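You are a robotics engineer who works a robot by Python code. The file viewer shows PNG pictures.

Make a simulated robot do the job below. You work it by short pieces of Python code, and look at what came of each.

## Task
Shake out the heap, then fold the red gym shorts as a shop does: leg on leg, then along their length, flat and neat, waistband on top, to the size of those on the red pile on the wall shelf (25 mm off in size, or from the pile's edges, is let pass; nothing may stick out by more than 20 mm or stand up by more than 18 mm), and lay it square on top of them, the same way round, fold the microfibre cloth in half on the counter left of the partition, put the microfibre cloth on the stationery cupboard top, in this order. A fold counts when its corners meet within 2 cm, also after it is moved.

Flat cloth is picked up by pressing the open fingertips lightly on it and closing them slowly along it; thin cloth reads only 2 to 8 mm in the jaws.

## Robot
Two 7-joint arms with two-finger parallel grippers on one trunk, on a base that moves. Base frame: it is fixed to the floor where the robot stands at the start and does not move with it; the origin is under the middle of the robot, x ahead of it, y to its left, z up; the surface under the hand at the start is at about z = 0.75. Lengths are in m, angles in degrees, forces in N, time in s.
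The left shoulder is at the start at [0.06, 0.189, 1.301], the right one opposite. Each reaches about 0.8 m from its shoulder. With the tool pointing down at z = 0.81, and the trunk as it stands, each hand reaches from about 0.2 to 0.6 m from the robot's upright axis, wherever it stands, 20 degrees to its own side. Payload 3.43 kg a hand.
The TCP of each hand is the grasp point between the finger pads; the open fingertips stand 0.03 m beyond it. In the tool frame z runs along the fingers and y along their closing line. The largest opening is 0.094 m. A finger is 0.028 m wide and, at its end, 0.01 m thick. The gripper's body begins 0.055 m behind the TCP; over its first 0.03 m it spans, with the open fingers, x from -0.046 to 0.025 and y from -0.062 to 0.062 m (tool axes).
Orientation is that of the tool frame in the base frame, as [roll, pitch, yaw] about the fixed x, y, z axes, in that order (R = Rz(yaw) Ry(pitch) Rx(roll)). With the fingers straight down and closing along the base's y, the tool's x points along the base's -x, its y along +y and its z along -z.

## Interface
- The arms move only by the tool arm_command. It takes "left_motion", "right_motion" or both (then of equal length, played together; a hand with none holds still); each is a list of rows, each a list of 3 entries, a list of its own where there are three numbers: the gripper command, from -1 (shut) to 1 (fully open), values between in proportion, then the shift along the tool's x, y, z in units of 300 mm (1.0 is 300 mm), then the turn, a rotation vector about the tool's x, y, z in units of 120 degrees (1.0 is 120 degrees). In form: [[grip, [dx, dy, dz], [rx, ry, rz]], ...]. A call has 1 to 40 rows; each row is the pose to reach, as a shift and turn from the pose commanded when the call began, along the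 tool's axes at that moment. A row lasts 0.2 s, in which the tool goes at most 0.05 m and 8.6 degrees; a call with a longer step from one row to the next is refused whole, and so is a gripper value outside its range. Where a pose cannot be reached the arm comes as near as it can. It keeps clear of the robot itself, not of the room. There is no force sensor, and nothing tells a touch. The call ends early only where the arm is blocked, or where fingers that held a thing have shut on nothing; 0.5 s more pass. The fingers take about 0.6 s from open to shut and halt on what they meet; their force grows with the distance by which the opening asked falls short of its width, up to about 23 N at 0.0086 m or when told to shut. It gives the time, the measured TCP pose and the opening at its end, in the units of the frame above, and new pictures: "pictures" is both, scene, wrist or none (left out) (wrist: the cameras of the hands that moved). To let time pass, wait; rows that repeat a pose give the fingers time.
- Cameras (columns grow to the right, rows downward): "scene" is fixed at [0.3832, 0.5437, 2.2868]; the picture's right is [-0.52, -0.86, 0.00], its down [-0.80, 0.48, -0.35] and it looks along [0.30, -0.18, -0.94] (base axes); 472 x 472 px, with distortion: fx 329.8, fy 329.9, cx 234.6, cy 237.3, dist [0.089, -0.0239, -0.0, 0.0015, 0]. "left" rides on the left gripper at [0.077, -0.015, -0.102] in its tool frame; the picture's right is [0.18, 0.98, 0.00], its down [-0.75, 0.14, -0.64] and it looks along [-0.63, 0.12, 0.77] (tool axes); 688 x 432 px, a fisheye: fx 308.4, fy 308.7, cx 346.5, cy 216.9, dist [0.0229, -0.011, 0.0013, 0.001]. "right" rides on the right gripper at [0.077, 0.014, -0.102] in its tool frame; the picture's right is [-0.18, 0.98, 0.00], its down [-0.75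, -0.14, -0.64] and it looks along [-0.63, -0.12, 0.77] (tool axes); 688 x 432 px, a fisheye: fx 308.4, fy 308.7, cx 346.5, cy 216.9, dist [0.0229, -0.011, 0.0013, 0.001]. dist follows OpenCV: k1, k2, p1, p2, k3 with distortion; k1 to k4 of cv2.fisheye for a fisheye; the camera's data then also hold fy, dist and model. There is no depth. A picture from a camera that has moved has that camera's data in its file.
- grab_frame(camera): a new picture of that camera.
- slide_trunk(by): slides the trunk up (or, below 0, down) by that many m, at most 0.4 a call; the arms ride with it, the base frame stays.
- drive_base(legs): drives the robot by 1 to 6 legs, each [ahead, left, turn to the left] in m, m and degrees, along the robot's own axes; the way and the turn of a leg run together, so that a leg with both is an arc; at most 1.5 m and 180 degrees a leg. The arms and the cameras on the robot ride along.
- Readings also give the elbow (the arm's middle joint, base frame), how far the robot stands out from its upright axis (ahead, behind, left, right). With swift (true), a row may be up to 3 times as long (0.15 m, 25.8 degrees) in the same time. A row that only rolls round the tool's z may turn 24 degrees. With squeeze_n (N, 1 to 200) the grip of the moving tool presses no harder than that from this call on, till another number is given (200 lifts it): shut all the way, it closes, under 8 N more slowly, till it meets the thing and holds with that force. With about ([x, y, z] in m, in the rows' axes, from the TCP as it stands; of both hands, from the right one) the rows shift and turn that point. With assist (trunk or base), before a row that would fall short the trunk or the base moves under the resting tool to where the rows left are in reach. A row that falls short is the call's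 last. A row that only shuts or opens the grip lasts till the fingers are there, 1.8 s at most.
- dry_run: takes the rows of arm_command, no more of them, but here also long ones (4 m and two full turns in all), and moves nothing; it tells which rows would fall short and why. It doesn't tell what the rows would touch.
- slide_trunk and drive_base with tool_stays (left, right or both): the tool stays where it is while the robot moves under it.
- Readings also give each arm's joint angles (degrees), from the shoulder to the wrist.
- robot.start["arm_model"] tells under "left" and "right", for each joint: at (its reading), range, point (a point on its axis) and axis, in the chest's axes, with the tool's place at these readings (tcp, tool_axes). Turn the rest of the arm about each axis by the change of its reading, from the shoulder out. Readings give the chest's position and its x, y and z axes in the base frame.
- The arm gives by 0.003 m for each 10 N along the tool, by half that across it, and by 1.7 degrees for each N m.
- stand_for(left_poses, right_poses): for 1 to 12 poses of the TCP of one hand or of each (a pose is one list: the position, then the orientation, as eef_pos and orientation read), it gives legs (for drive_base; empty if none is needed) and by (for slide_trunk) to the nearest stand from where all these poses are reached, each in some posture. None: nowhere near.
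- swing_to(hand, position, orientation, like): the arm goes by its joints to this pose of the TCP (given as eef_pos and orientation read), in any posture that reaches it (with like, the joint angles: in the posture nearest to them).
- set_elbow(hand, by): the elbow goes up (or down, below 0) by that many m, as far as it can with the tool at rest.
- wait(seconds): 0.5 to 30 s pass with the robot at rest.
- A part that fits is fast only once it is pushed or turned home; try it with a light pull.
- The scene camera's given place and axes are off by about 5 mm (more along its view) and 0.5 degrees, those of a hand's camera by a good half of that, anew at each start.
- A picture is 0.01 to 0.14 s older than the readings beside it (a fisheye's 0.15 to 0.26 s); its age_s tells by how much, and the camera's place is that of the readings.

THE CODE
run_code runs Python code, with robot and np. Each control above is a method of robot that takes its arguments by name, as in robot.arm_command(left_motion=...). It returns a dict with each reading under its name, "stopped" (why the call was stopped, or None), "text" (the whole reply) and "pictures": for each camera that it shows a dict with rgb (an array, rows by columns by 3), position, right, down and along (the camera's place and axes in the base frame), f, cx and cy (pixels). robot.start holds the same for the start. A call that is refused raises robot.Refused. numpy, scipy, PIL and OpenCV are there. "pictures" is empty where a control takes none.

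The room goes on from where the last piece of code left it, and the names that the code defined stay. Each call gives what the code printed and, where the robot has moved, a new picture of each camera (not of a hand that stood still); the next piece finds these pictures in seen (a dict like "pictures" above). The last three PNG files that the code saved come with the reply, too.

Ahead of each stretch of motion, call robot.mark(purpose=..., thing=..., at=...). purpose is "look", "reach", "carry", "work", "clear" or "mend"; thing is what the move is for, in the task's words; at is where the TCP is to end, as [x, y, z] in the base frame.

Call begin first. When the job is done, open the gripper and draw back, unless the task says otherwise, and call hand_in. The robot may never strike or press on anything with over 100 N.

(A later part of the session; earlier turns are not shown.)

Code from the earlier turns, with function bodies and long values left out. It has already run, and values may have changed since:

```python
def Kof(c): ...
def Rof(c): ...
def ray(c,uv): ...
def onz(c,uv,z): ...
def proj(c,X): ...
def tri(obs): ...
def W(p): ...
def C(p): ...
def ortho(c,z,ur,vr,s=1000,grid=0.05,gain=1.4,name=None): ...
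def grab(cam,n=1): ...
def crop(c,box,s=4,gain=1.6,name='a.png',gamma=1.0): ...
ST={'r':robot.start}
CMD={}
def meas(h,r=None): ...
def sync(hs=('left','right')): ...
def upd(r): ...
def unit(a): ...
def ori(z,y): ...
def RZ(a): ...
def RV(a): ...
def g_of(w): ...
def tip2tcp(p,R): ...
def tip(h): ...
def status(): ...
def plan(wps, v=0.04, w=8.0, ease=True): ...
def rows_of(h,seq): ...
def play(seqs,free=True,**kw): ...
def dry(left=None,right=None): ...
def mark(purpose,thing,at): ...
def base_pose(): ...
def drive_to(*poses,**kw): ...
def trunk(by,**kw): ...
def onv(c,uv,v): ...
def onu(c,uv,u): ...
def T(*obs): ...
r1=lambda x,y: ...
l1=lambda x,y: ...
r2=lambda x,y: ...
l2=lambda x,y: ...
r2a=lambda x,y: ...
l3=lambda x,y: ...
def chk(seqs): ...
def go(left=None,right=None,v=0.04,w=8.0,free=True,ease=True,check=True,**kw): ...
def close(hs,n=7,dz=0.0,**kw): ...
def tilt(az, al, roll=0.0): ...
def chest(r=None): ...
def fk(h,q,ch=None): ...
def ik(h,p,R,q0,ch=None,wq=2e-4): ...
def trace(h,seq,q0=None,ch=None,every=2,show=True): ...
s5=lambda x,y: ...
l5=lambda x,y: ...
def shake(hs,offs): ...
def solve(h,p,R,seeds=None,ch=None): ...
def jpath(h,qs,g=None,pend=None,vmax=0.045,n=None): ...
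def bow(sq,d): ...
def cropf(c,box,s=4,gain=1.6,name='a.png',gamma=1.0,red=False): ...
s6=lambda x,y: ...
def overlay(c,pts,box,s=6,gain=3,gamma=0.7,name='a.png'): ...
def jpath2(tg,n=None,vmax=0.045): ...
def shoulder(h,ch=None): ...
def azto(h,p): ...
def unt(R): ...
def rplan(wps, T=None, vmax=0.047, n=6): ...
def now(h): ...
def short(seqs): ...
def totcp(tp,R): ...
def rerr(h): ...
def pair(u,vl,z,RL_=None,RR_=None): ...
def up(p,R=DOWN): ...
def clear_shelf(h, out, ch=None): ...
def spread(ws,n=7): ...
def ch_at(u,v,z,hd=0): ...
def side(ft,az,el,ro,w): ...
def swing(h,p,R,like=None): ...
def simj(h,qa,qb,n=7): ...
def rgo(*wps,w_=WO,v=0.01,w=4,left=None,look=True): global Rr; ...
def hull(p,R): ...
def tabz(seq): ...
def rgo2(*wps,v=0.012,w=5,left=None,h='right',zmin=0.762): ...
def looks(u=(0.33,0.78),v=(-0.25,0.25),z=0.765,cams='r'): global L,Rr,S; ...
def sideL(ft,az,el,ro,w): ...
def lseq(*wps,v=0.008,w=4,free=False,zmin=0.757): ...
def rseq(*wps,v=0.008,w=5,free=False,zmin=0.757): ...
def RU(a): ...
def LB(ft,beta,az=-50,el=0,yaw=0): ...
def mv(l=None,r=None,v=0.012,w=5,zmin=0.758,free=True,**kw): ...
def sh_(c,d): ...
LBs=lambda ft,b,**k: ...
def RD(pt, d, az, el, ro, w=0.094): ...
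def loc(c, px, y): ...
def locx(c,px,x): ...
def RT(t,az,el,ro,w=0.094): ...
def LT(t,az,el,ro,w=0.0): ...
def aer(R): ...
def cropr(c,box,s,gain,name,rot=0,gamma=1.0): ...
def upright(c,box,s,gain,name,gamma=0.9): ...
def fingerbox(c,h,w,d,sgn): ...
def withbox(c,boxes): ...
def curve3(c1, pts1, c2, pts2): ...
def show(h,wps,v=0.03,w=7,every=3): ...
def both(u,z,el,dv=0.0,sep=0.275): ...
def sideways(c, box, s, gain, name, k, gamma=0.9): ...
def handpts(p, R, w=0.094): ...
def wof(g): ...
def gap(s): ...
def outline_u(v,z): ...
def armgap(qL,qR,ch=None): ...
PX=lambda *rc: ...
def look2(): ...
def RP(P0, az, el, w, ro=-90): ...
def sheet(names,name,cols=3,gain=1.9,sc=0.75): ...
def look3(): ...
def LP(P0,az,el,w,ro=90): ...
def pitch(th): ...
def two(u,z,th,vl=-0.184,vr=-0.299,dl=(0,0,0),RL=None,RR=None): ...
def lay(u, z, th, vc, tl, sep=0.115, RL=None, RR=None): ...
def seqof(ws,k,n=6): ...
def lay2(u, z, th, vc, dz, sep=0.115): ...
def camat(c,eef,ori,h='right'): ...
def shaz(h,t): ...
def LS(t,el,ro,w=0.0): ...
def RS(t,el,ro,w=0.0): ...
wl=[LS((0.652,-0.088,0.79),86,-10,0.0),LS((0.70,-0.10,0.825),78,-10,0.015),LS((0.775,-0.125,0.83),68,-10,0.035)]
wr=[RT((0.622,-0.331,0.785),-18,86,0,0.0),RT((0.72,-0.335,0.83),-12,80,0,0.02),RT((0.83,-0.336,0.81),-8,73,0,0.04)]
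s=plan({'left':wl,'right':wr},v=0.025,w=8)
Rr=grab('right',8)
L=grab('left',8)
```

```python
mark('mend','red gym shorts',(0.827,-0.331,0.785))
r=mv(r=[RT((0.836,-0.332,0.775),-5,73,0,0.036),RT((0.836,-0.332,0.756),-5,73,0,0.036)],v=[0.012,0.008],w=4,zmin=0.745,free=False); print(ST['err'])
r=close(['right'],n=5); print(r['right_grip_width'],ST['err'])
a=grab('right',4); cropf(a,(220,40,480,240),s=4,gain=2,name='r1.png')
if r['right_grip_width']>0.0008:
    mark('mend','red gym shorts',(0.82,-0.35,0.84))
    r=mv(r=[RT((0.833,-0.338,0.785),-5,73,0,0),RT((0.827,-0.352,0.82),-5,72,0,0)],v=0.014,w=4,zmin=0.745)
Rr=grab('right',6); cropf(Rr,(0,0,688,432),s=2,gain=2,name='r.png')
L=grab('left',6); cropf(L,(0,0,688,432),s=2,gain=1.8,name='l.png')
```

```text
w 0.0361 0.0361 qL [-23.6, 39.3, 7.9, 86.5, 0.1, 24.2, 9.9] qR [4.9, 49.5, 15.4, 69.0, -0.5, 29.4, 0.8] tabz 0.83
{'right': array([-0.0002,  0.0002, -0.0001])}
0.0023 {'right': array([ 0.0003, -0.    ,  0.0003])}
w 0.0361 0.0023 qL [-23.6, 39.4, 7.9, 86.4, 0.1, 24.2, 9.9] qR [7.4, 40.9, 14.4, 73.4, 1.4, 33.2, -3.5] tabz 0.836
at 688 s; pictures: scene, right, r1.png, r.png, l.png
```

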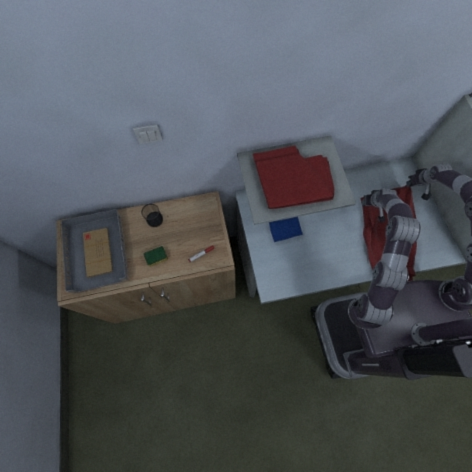

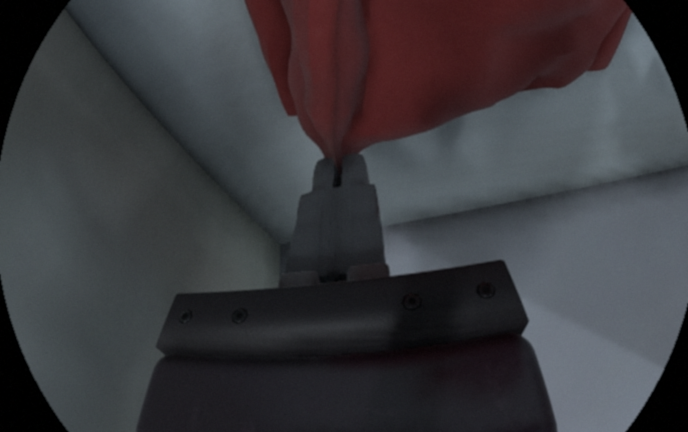

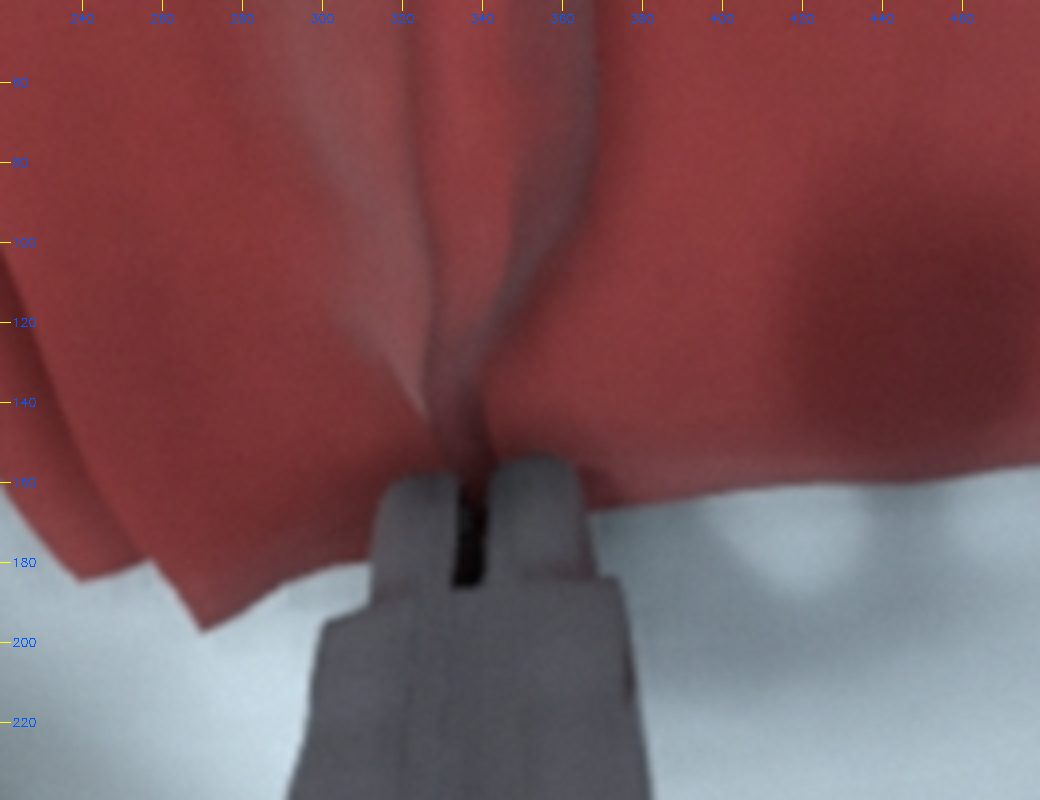

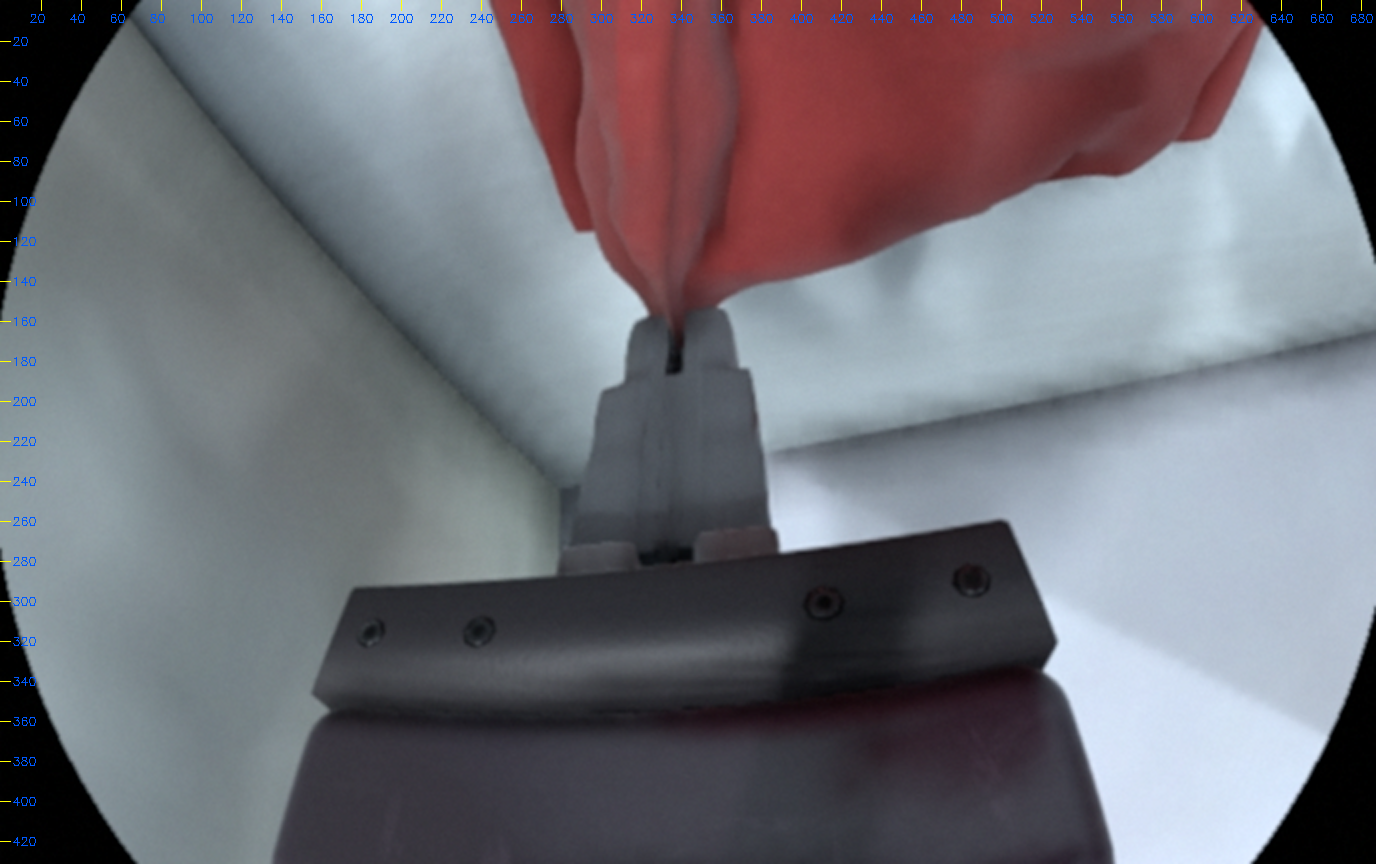

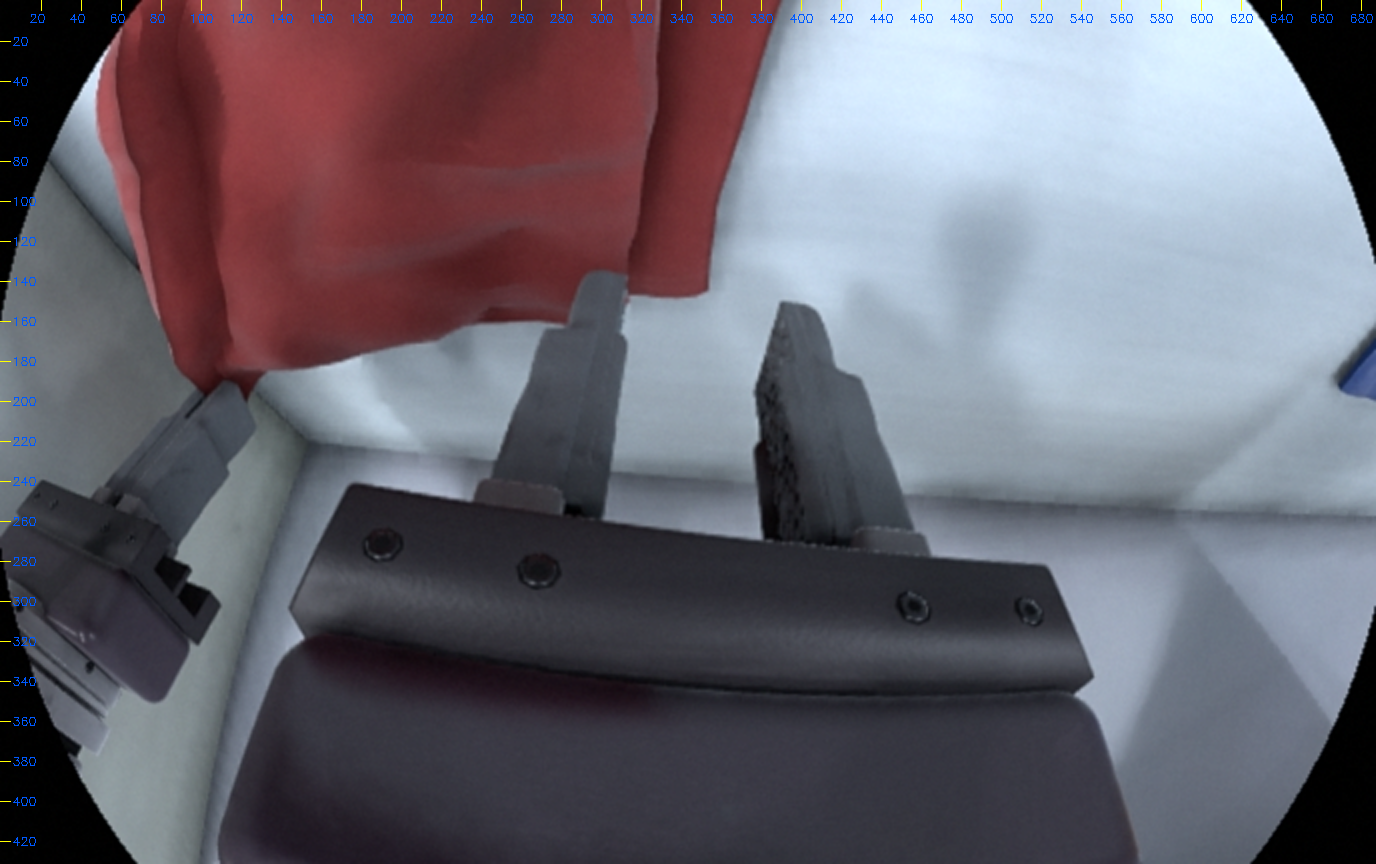

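```python
mark('mend','red gym shorts',(0.79,-0.365,0.95))
r=mv(r=[RT((0.815,-0.362,0.875),-5,70,0,0),RT((0.80,-0.366,0.925),-5,67,0,0)],v=0.016,w=4,zmin=0.745)
Rr=grab('right',6); cropf(Rr,(0,0,688,432),s=2,gain=2,name='r.png')
L=grab('left',6); cropf(L,(0,0,688,432),s=2,gain=1.8,name='l.png')
S=grab('scene',8); ortho(S,0.76,(0.33,0.95),(-0.5,0.1),s=1600,gain=2,name='o.png')
```

```text
w 0.0361 0.0023 qL [-23.6, 39.4, 7.8, 86.4, 0.1, 24.3, 9.8] qR [9.7, 25.0, 13.3, 82.6, 2.9, 36.1, -6.7] tabz 0.899
at 690 s; pictures: scene, right, r.png, l.png, o.png
```

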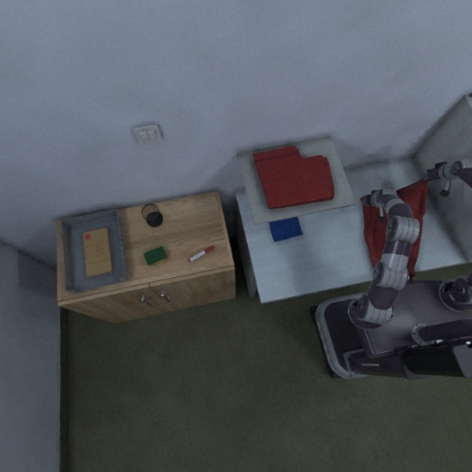

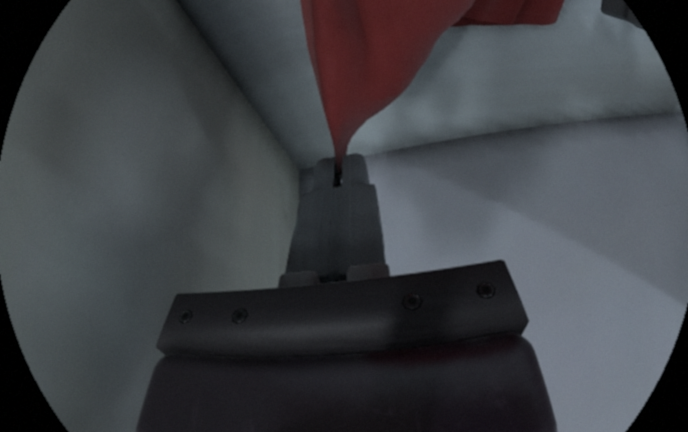

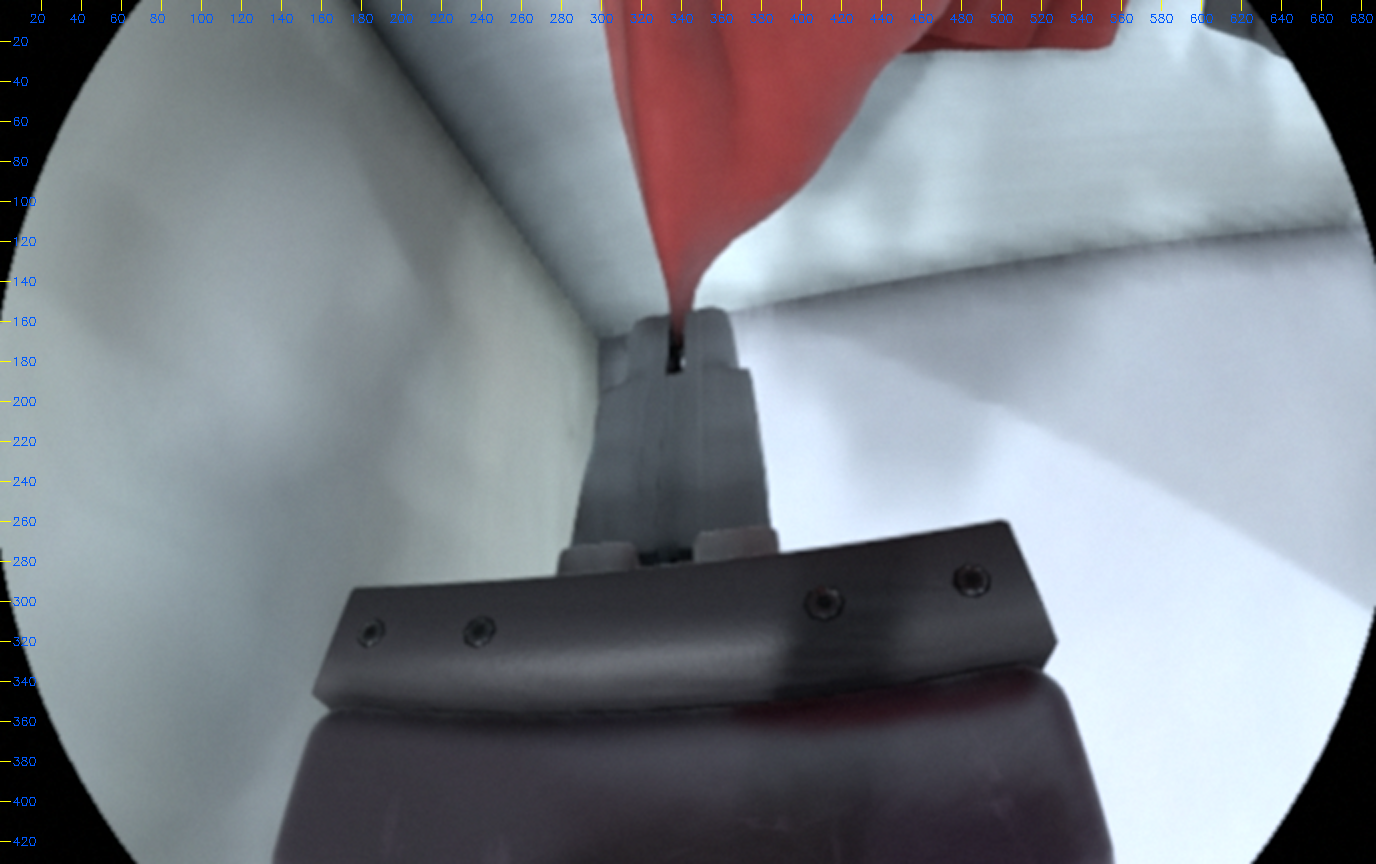

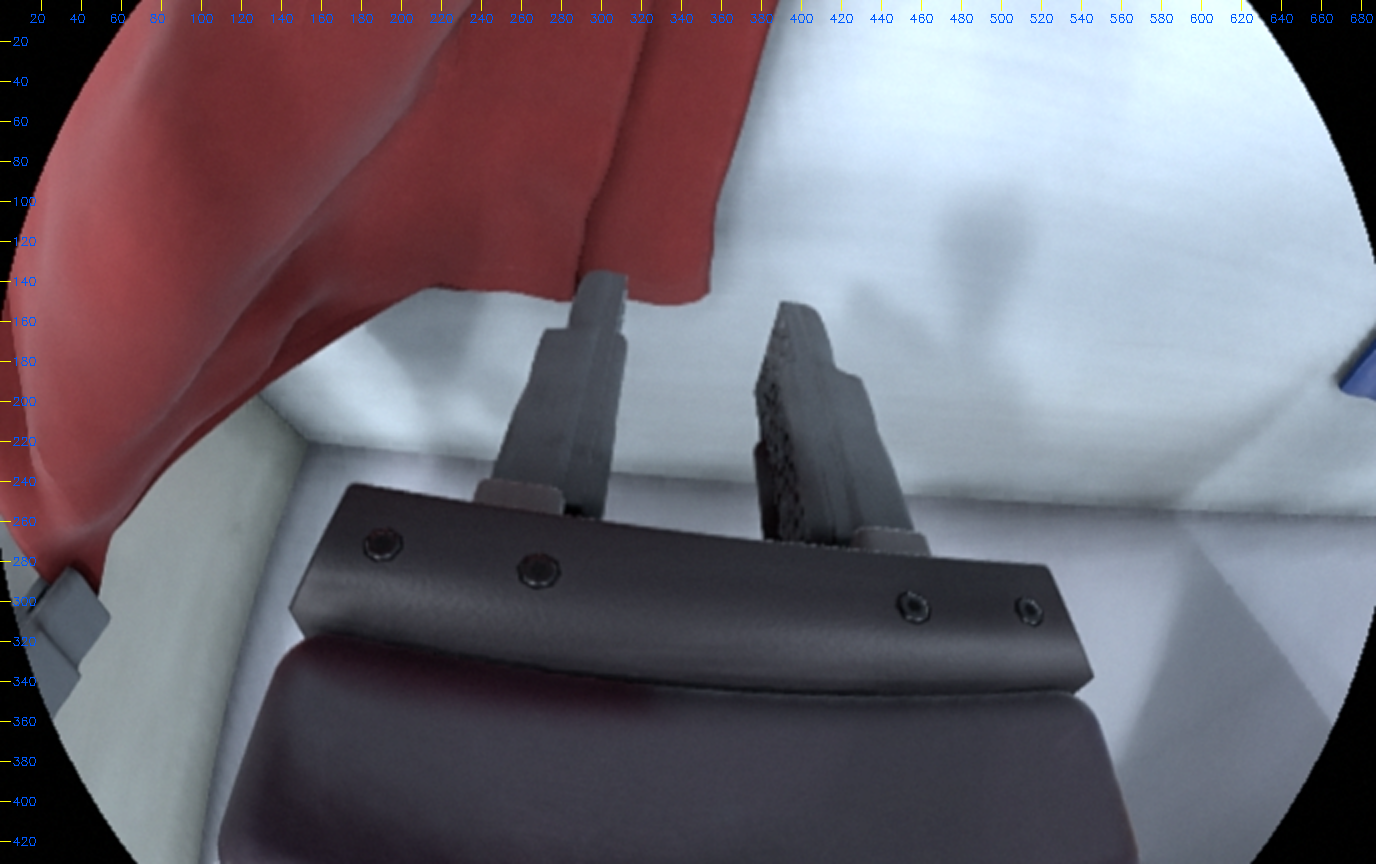

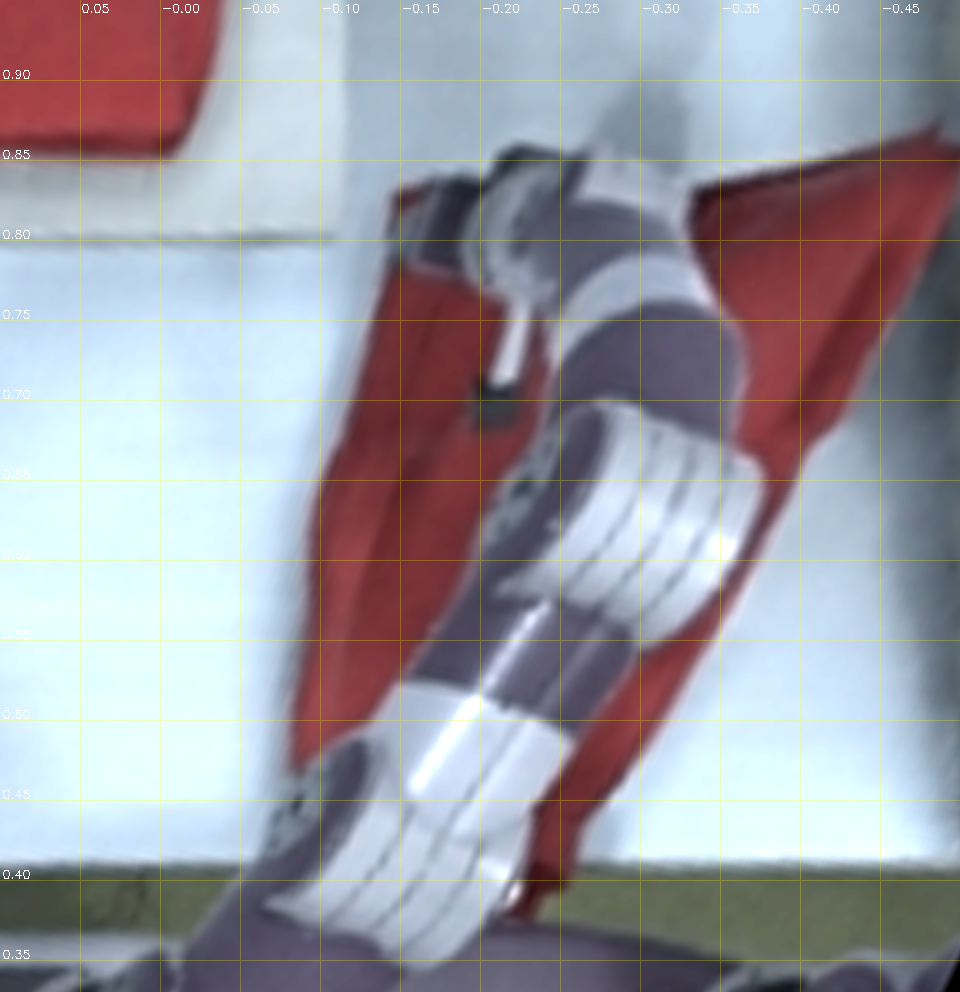

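```python
print('low inner',C(onz(L,(353,146),0.757)[0]),'upper edge',C(onz(L,(288,140),0.76)[0]),C(onz(L,(322,0),0.76)[0]), 'R',C(onz(Rr,(555,22),0.755)[0]),C(onz(Rr,(510,23),0.757)[0]))
mark('mend','red gym shorts',(0.80,-0.18,0.83))
r=trunk(-0.07,tool_stays='both'); status()
wl=[LT((0.812,-0.19,0.80),-22,60,-8,0.036)]
s=show('left',wl,v=0.02,w=5,every=2)
s2=plan({'left':wl},v=0.02,w=5)
print([round(min(np.linalg.norm(a-b) for a in handpts(p,R,0.036) for b in handpts(*CMD['right'],0.0)),3) for p,R,g in s2['left'][-2:]])
s=show('left',[LT((0.832,-0.195,0.762),-22,60,-8,0.036)],v=0.02,w=5,every=9)
```

```text
low inner [ 0.8367 -0.1351  0.757 ] upper edge [ 0.8287 -0.187   0.76  ] [ 0.7154 -0.1434  0.76  ] R [ 0.8414 -0.146   0.755 ] [ 0.8391 -0.2011  0.757 ]
t 691.6 stopped None base [ 0.2101 -0.0931] 0.2 chest z 0.9351
  left tcp [ 0.7648 -0.1203  0.8579] tip [ 0.7751 -0.1248  0.8301] z [ 0.34 -0.15 -0.93] y [ 0.25  0.97 -0.06] w 0.0361 err [0. 0. 0.] 
      q [-23.5, 33.8, 5.5, 83.9, 0.1, 34.7, 9.8] elb [0.468 0.01  1.168]
  right tcp [ 0.7884 -0.3654  0.9532] tip [ 0.8001 -0.3665  0.9256] z [ 0.39 -0.04 -0.92] y [ 0.09  1.   -0.  ] w 0.0023 err [0. 0. 0.] 
      q [9.7, 23.5, 8.1, 77.3, 2.3, 48.0, -6.0] elb [ 0.443 -0.311  1.198]
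left rows 4 short []
0 [-25.  36.   5.  82.  -1.  33.  11.] err 0.000 0.0 elb [0.47 0.   1.16] wr [ 0.7  -0.1   1.04]
2 [-28.  42.   6.  76.  -7.  27.  20.] err 0.000 0.0 elb [ 0.49 -0.02  1.13] wr [ 0.7  -0.14  1.01]
3 [-29.  44.   6.  75.  -8.  26.  22.] err 0.000 0.0 elb [ 0.49 -0.03  1.13] wr [ 0.7  -0.15  1.  ]
shelf 0.121
[np.float64(0.099), np.float64(0.097)]
left rows 6 short []
0 [-24.  35.   5.  83.  -0.  34.  11.] err 0.000 0.0 elb [0.47 0.01 1.16] wr [ 0.7  -0.09  1.04]
5 [-29.  51.   5.  69.  -8.  25.  21.] err 0.000 0.0 elb [ 0.51 -0.04  1.09] wr [ 0.72 -0.15  0.97]
shelf 0.118
at 692 s; pictures: scene
```

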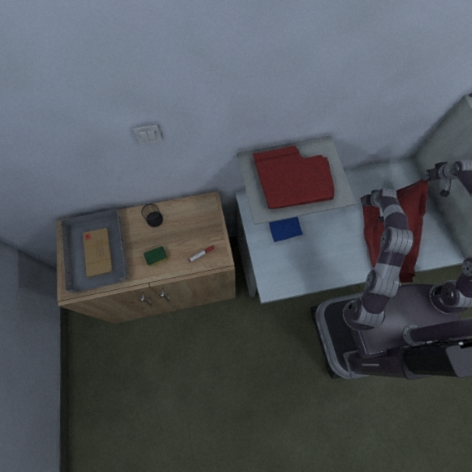

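```python
mark('mend','red gym shorts',(0.81,-0.188,0.82))
r=mv(l=[LT((0.822,-0.192,0.795),-22,63,4,0.036)],v=0.018,w=5,zmin=0.745)
L=grab('left',8); cropf(L,(0,0,688,432),s=2,gain=1.8,name='l.png')
ortho(L,0.759,(0.74,0.88),(-0.28,-0.1),s=6000,gain=2,name='ol.png')
Rr=grab('right',6); cropf(Rr,(380,0,688,120),s=4,gain=2,name='r.png')
```

```text
w 0.0361 0.0023 qL [-28.7, 47.9, 3.7, 69.0, -5.3, 32.4, 6.6] qR [9.7, 23.3, 8.2, 77.5, 2.3, 47.9, -5.9] tabz 0.851
at 693 s; pictures: scene, left, l.png, ol.png, r.png
```

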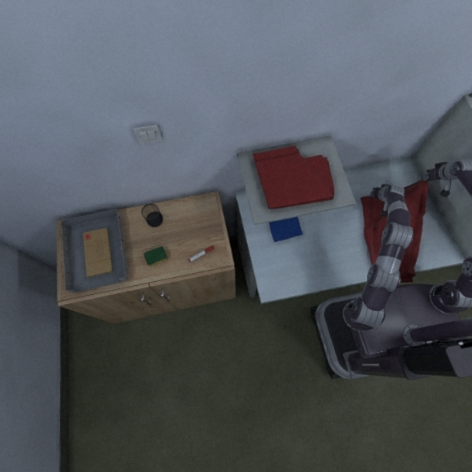

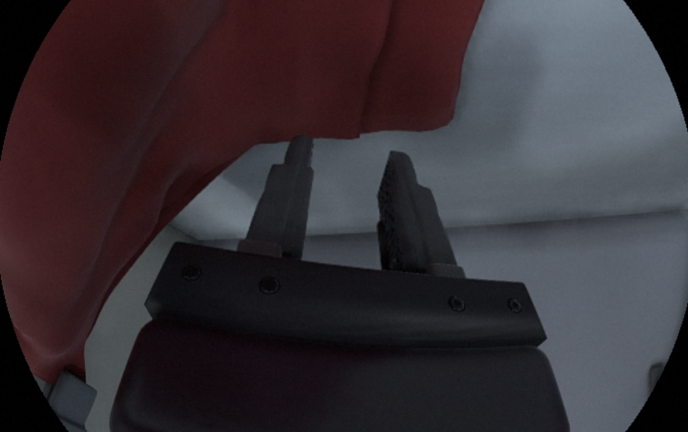

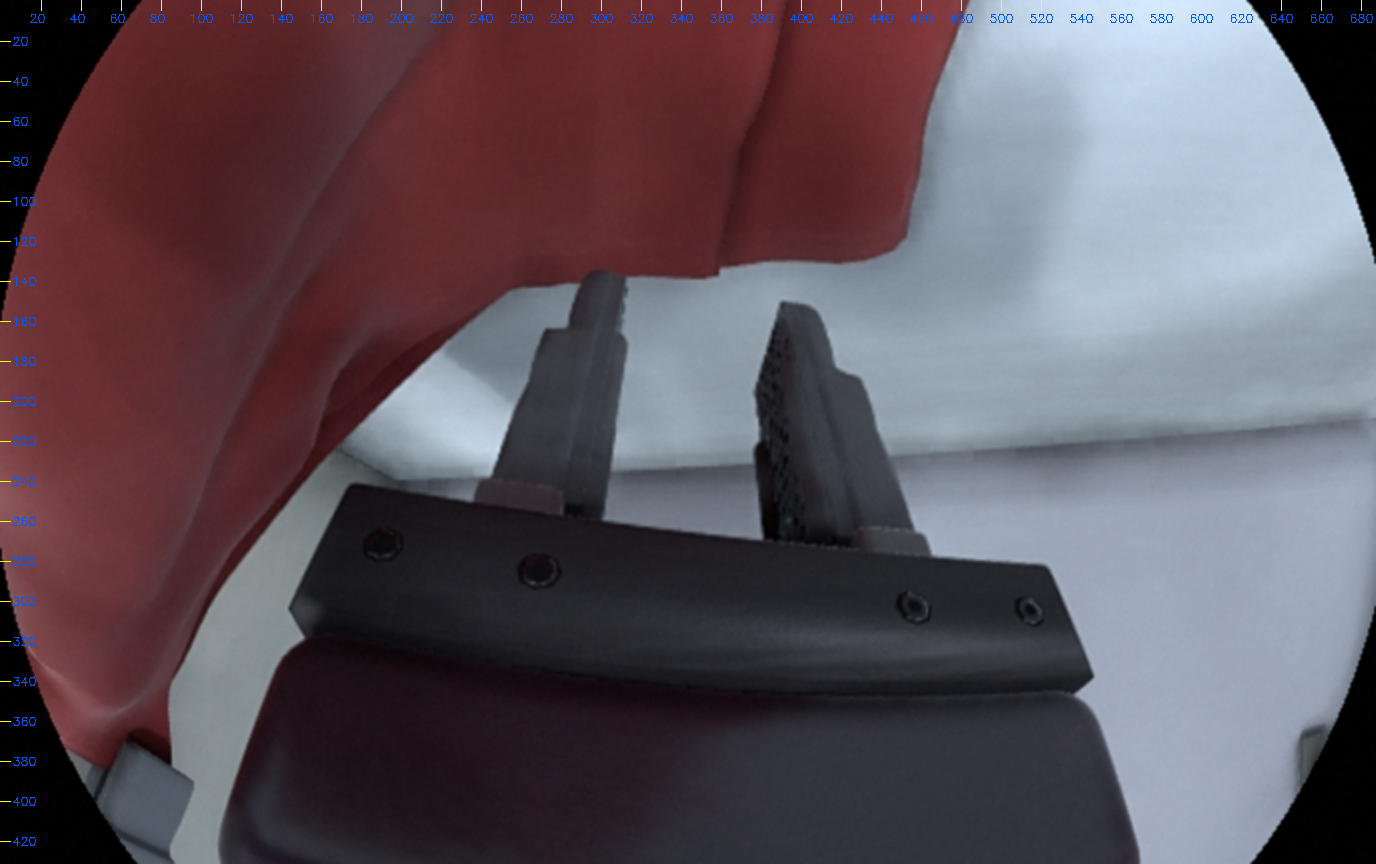

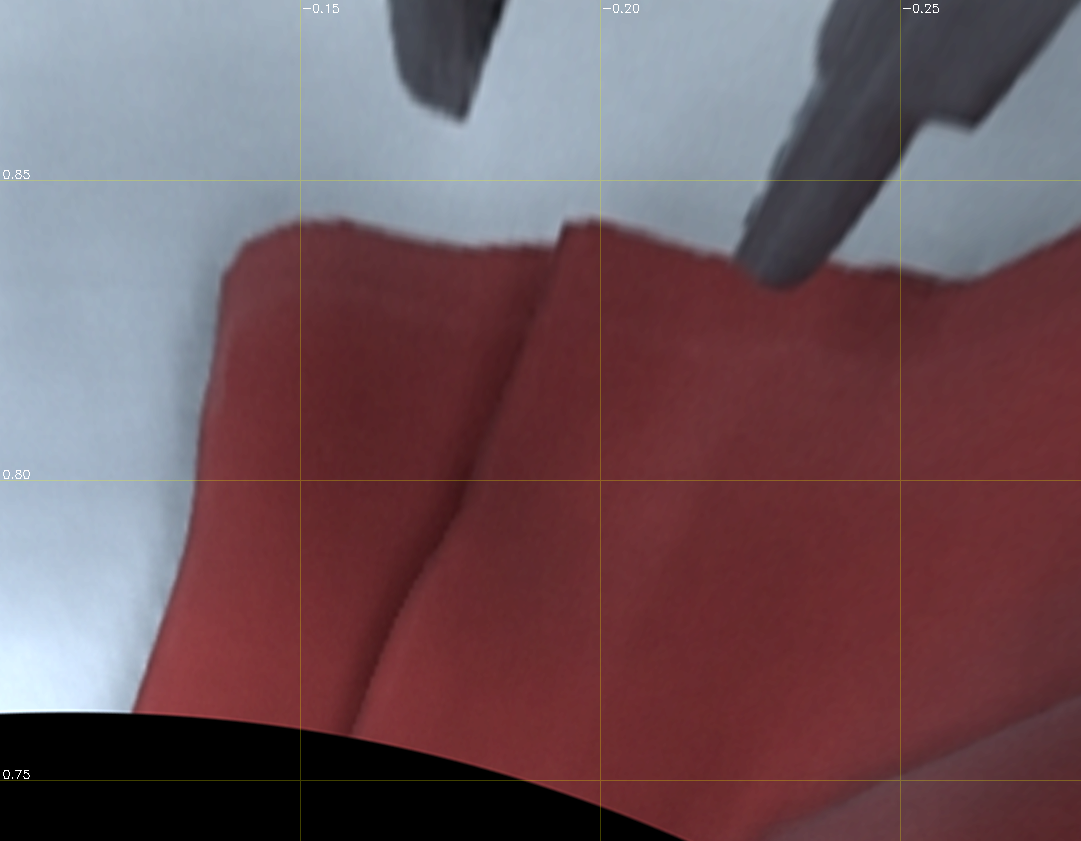

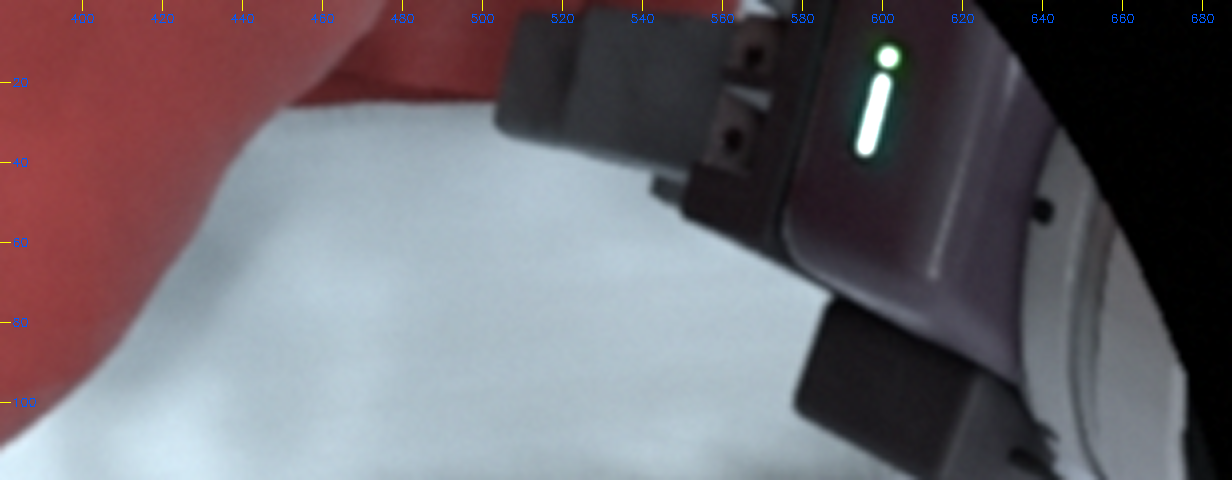

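```python
mark('mend','red gym shorts',(0.818,-0.195,0.793))
r=mv(l=[LT((0.831,-0.200,0.78),-22,63,4,0.036),LT((0.831,-0.200,0.7655),-22,63,4,0.036)],r=[RT((0.802,-0.360,0.921),-5,67,0,0),RT((0.803,-0.355,0.918),-5,67,0,0)],v=[0.012,0.007],w=4,zmin=0.745,free=False); print(ST['err'])
a=grab('left',4); cropf(a,(220,40,480,240),s=4,gain=2.5,name='l1.png')
r=close(['left'],n=5); print(r['left_grip_width'],ST['err'])
L=grab('left',6); cropf(L,(220,40,480,240),s=4,gain=2.5,name='l2.png')
```

```text
w 0.0357 0.0023 qL [-29.1, 52.8, 3.8, 65.1, -6.6, 31.6, 7.9] qR [8.2, 23.5, 8.8, 78.0, 1.5, 46.6, -4.0] tabz 0.822
{'left': array([-0.    , -0.0001,  0.0001]), 'right': array([-0.0006,  0.0005, -0.0005])}
0.0019 {'left': array([-0.0002, -0.0001,  0.0006])}
at 702 s; pictures: scene, right, left, l1.png, l2.png
```

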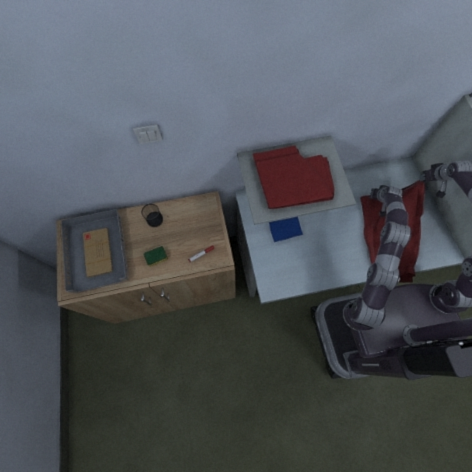

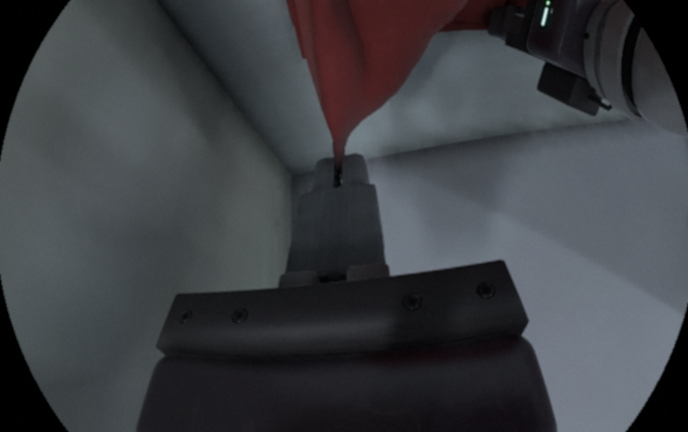

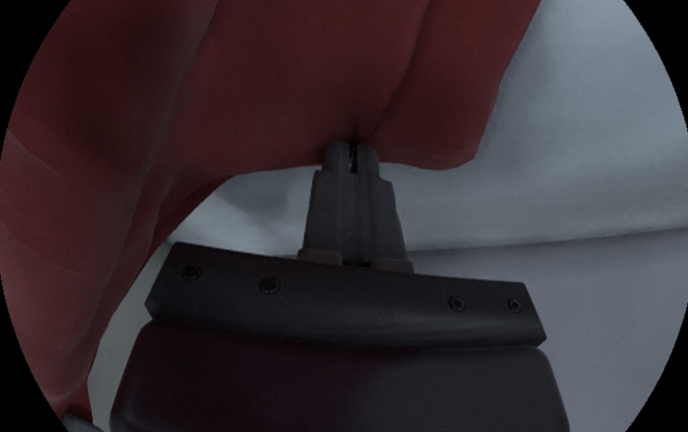

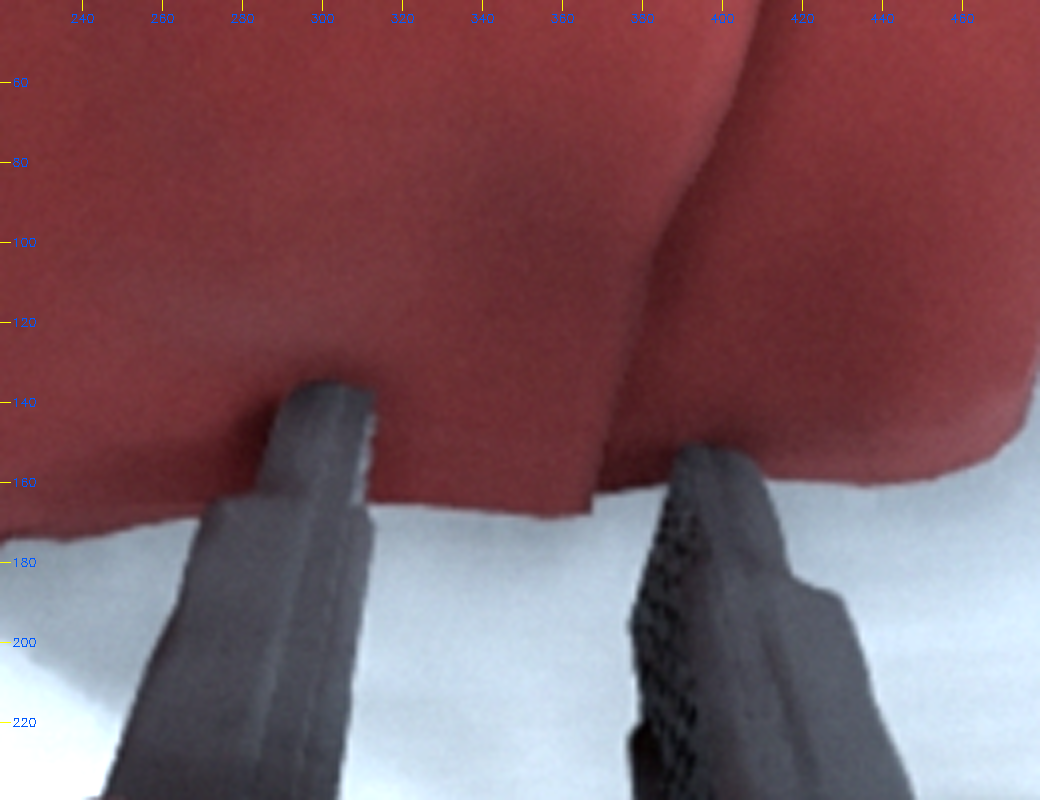

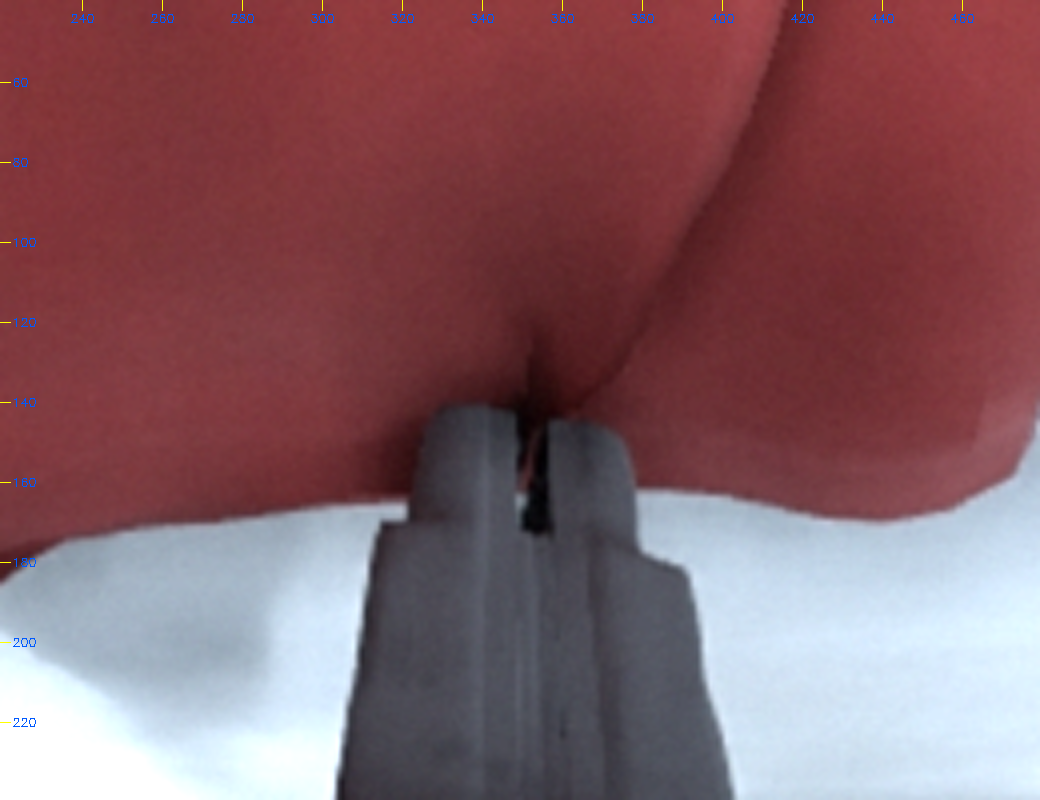

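```python
mark('mend','red gym shorts',(0.82,-0.17,0.82))
r=mv(l=[LT((0.831,-0.196,0.785),-22,63,4,0),LT((0.832,-0.175,0.797),-20,63,2,0)],r=[RT((0.806,-0.358,0.905),-5,67,0,0),RT((0.812,-0.37,0.875),-5,67,0,0)],v=[0.01,0.014],w=4,zmin=0.745)
L=grab('left',6); cropf(L,(0,0,688,432),s=2,gain=2.2,name='l.png')
Rr=grab('right',6); cropf(Rr,(0,0,688,432),s=2,gain=2,name='r.png')
```

```text
w 0.0019 0.0023 qL [-27.0, 48.1, 3.7, 68.0, -6.4, 33.5, 9.5] qR [9.9, 26.7, 11.3, 78.0, 2.7, 40.8, -6.6] tabz 0.826
at 703 s; pictures: scene, right, left, l.png, r.png
```

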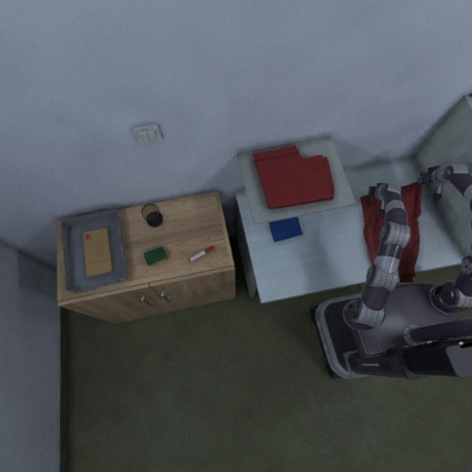

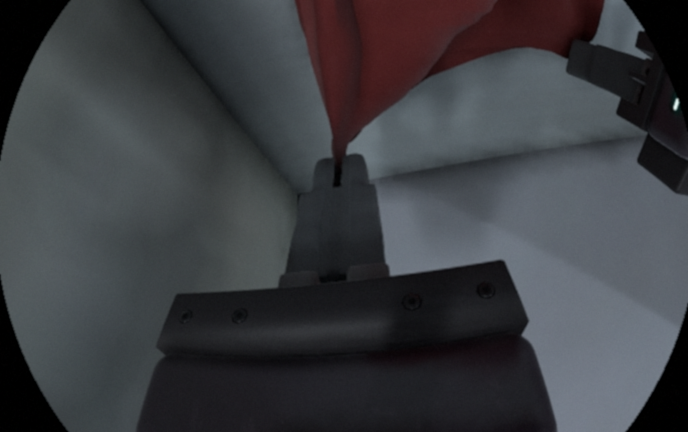

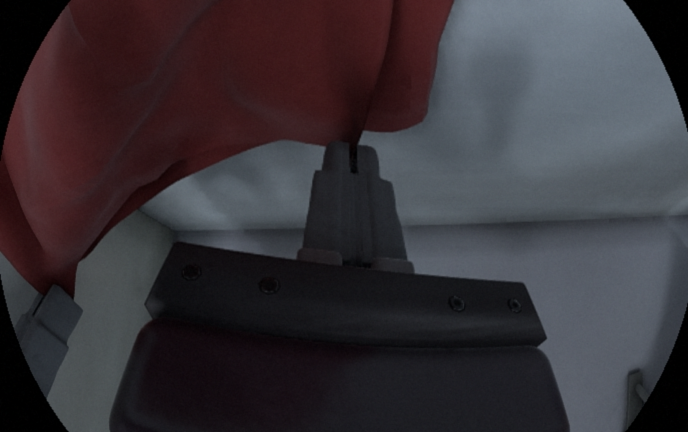

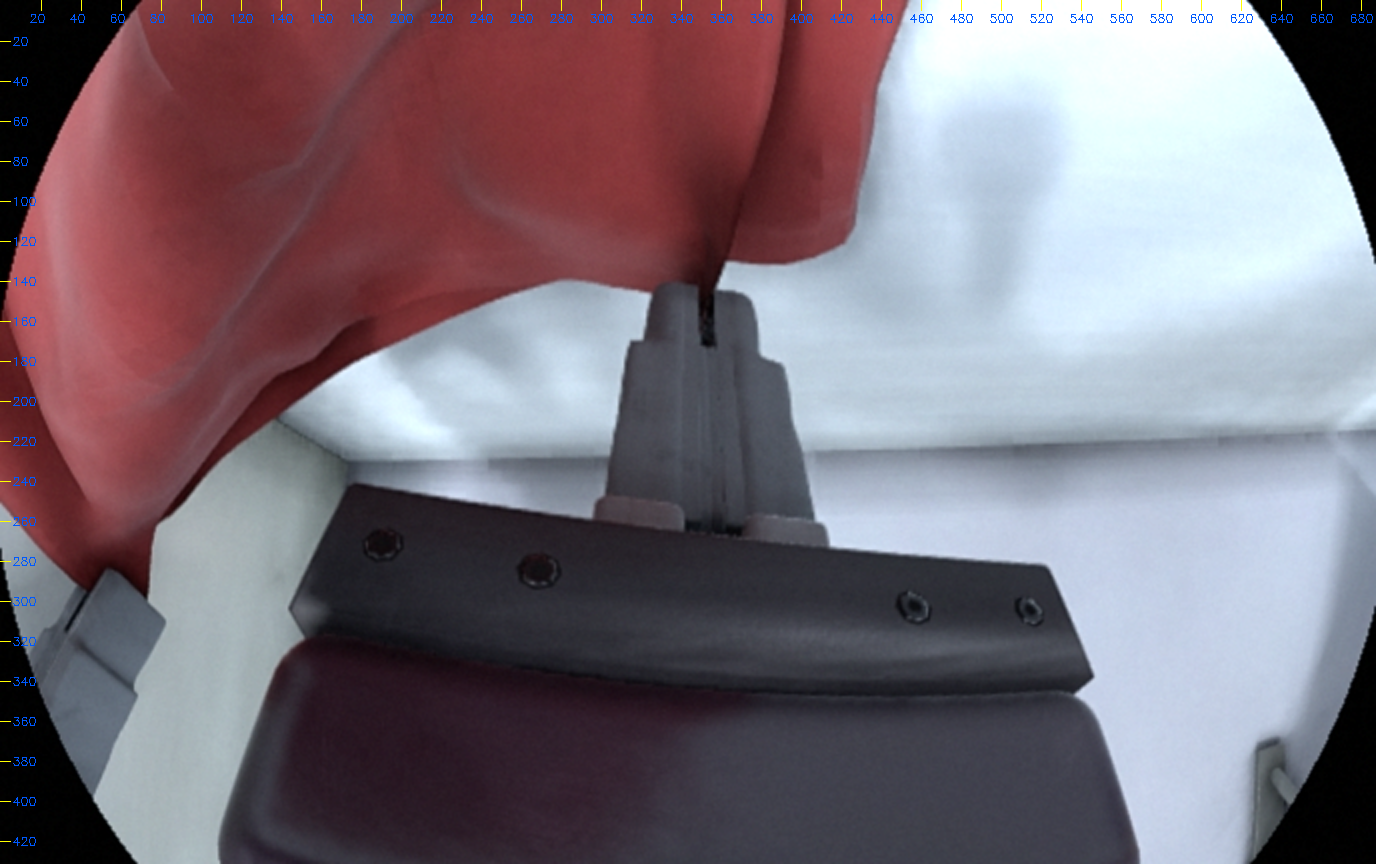

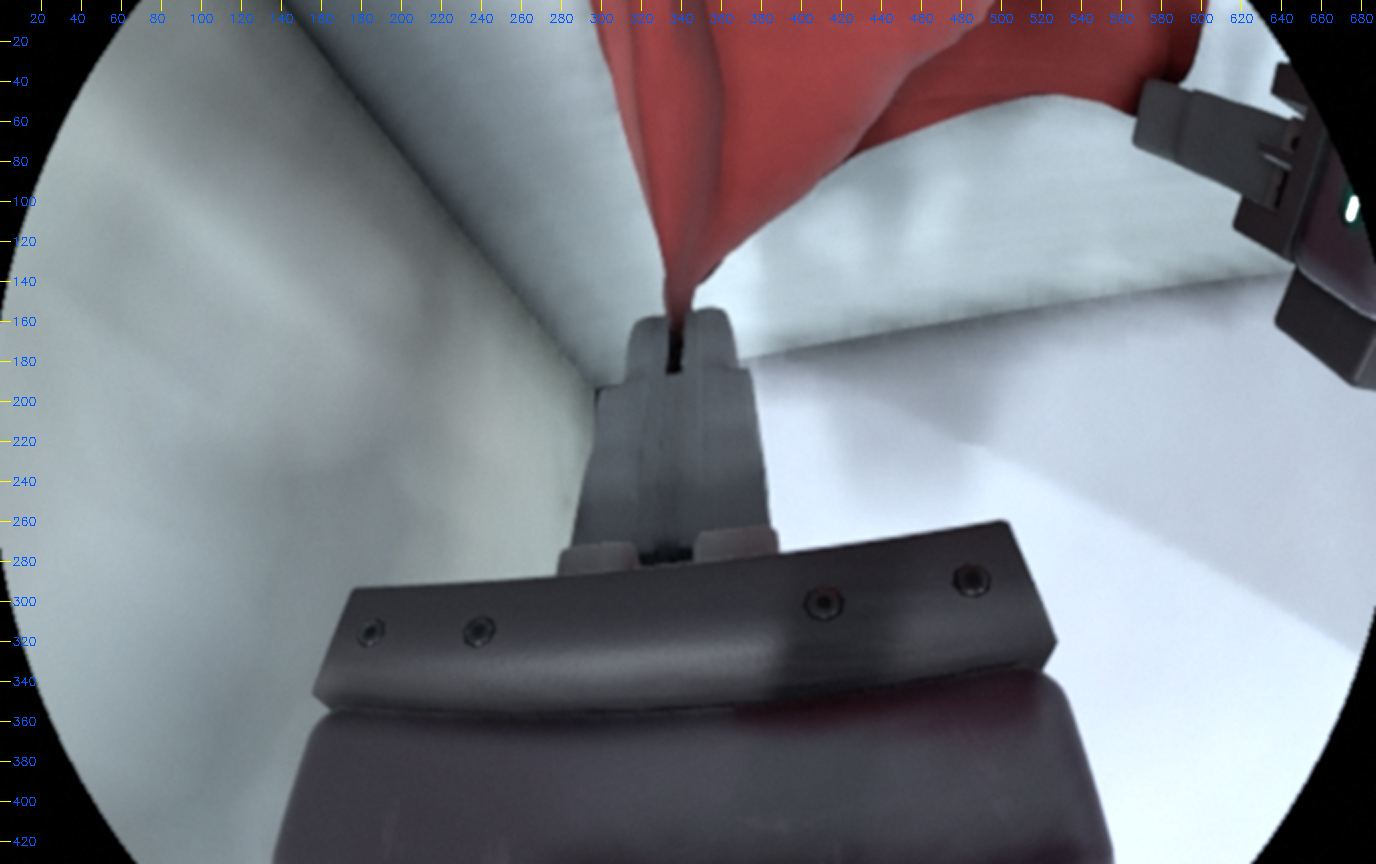

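```python
print('low inner',C(onz(L,(425,116),0.757)[0]))
mark('mend','red gym shorts',(0.815,-0.137,0.845))
r=mv(l=[LT((0.828,-0.135,0.818),-18,63,0,0)],r=[RT((0.822,-0.372,0.83),-6,68,0,0)],v=0.012,w=4,zmin=0.745)
L=grab('left',6); cropf(L,(0,0,688,432),s=2,gain=2.2,name='l.png')
Rr=grab('right',6); cropf(Rr,(0,0,688,432),s=2,gain=2,name='r.png')
S=grab('scene',8); ortho(S,0.76,(0.33,0.95),(-0.5,0.1),s=1600,gain=2,name='o.png')
```

```text
low inner [ 0.8428 -0.1342  0.757 ]
w 0.0019 0.0023 qL [-23.4, 41.6, 5.1, 74.2, -4.5, 32.2, 8.8] qR [9.9, 31.7, 13.2, 76.3, 2.6, 36.8, -5.6] tabz 0.857
at 705 s; pictures: scene, right, left, l.png, r.png, o.png
```

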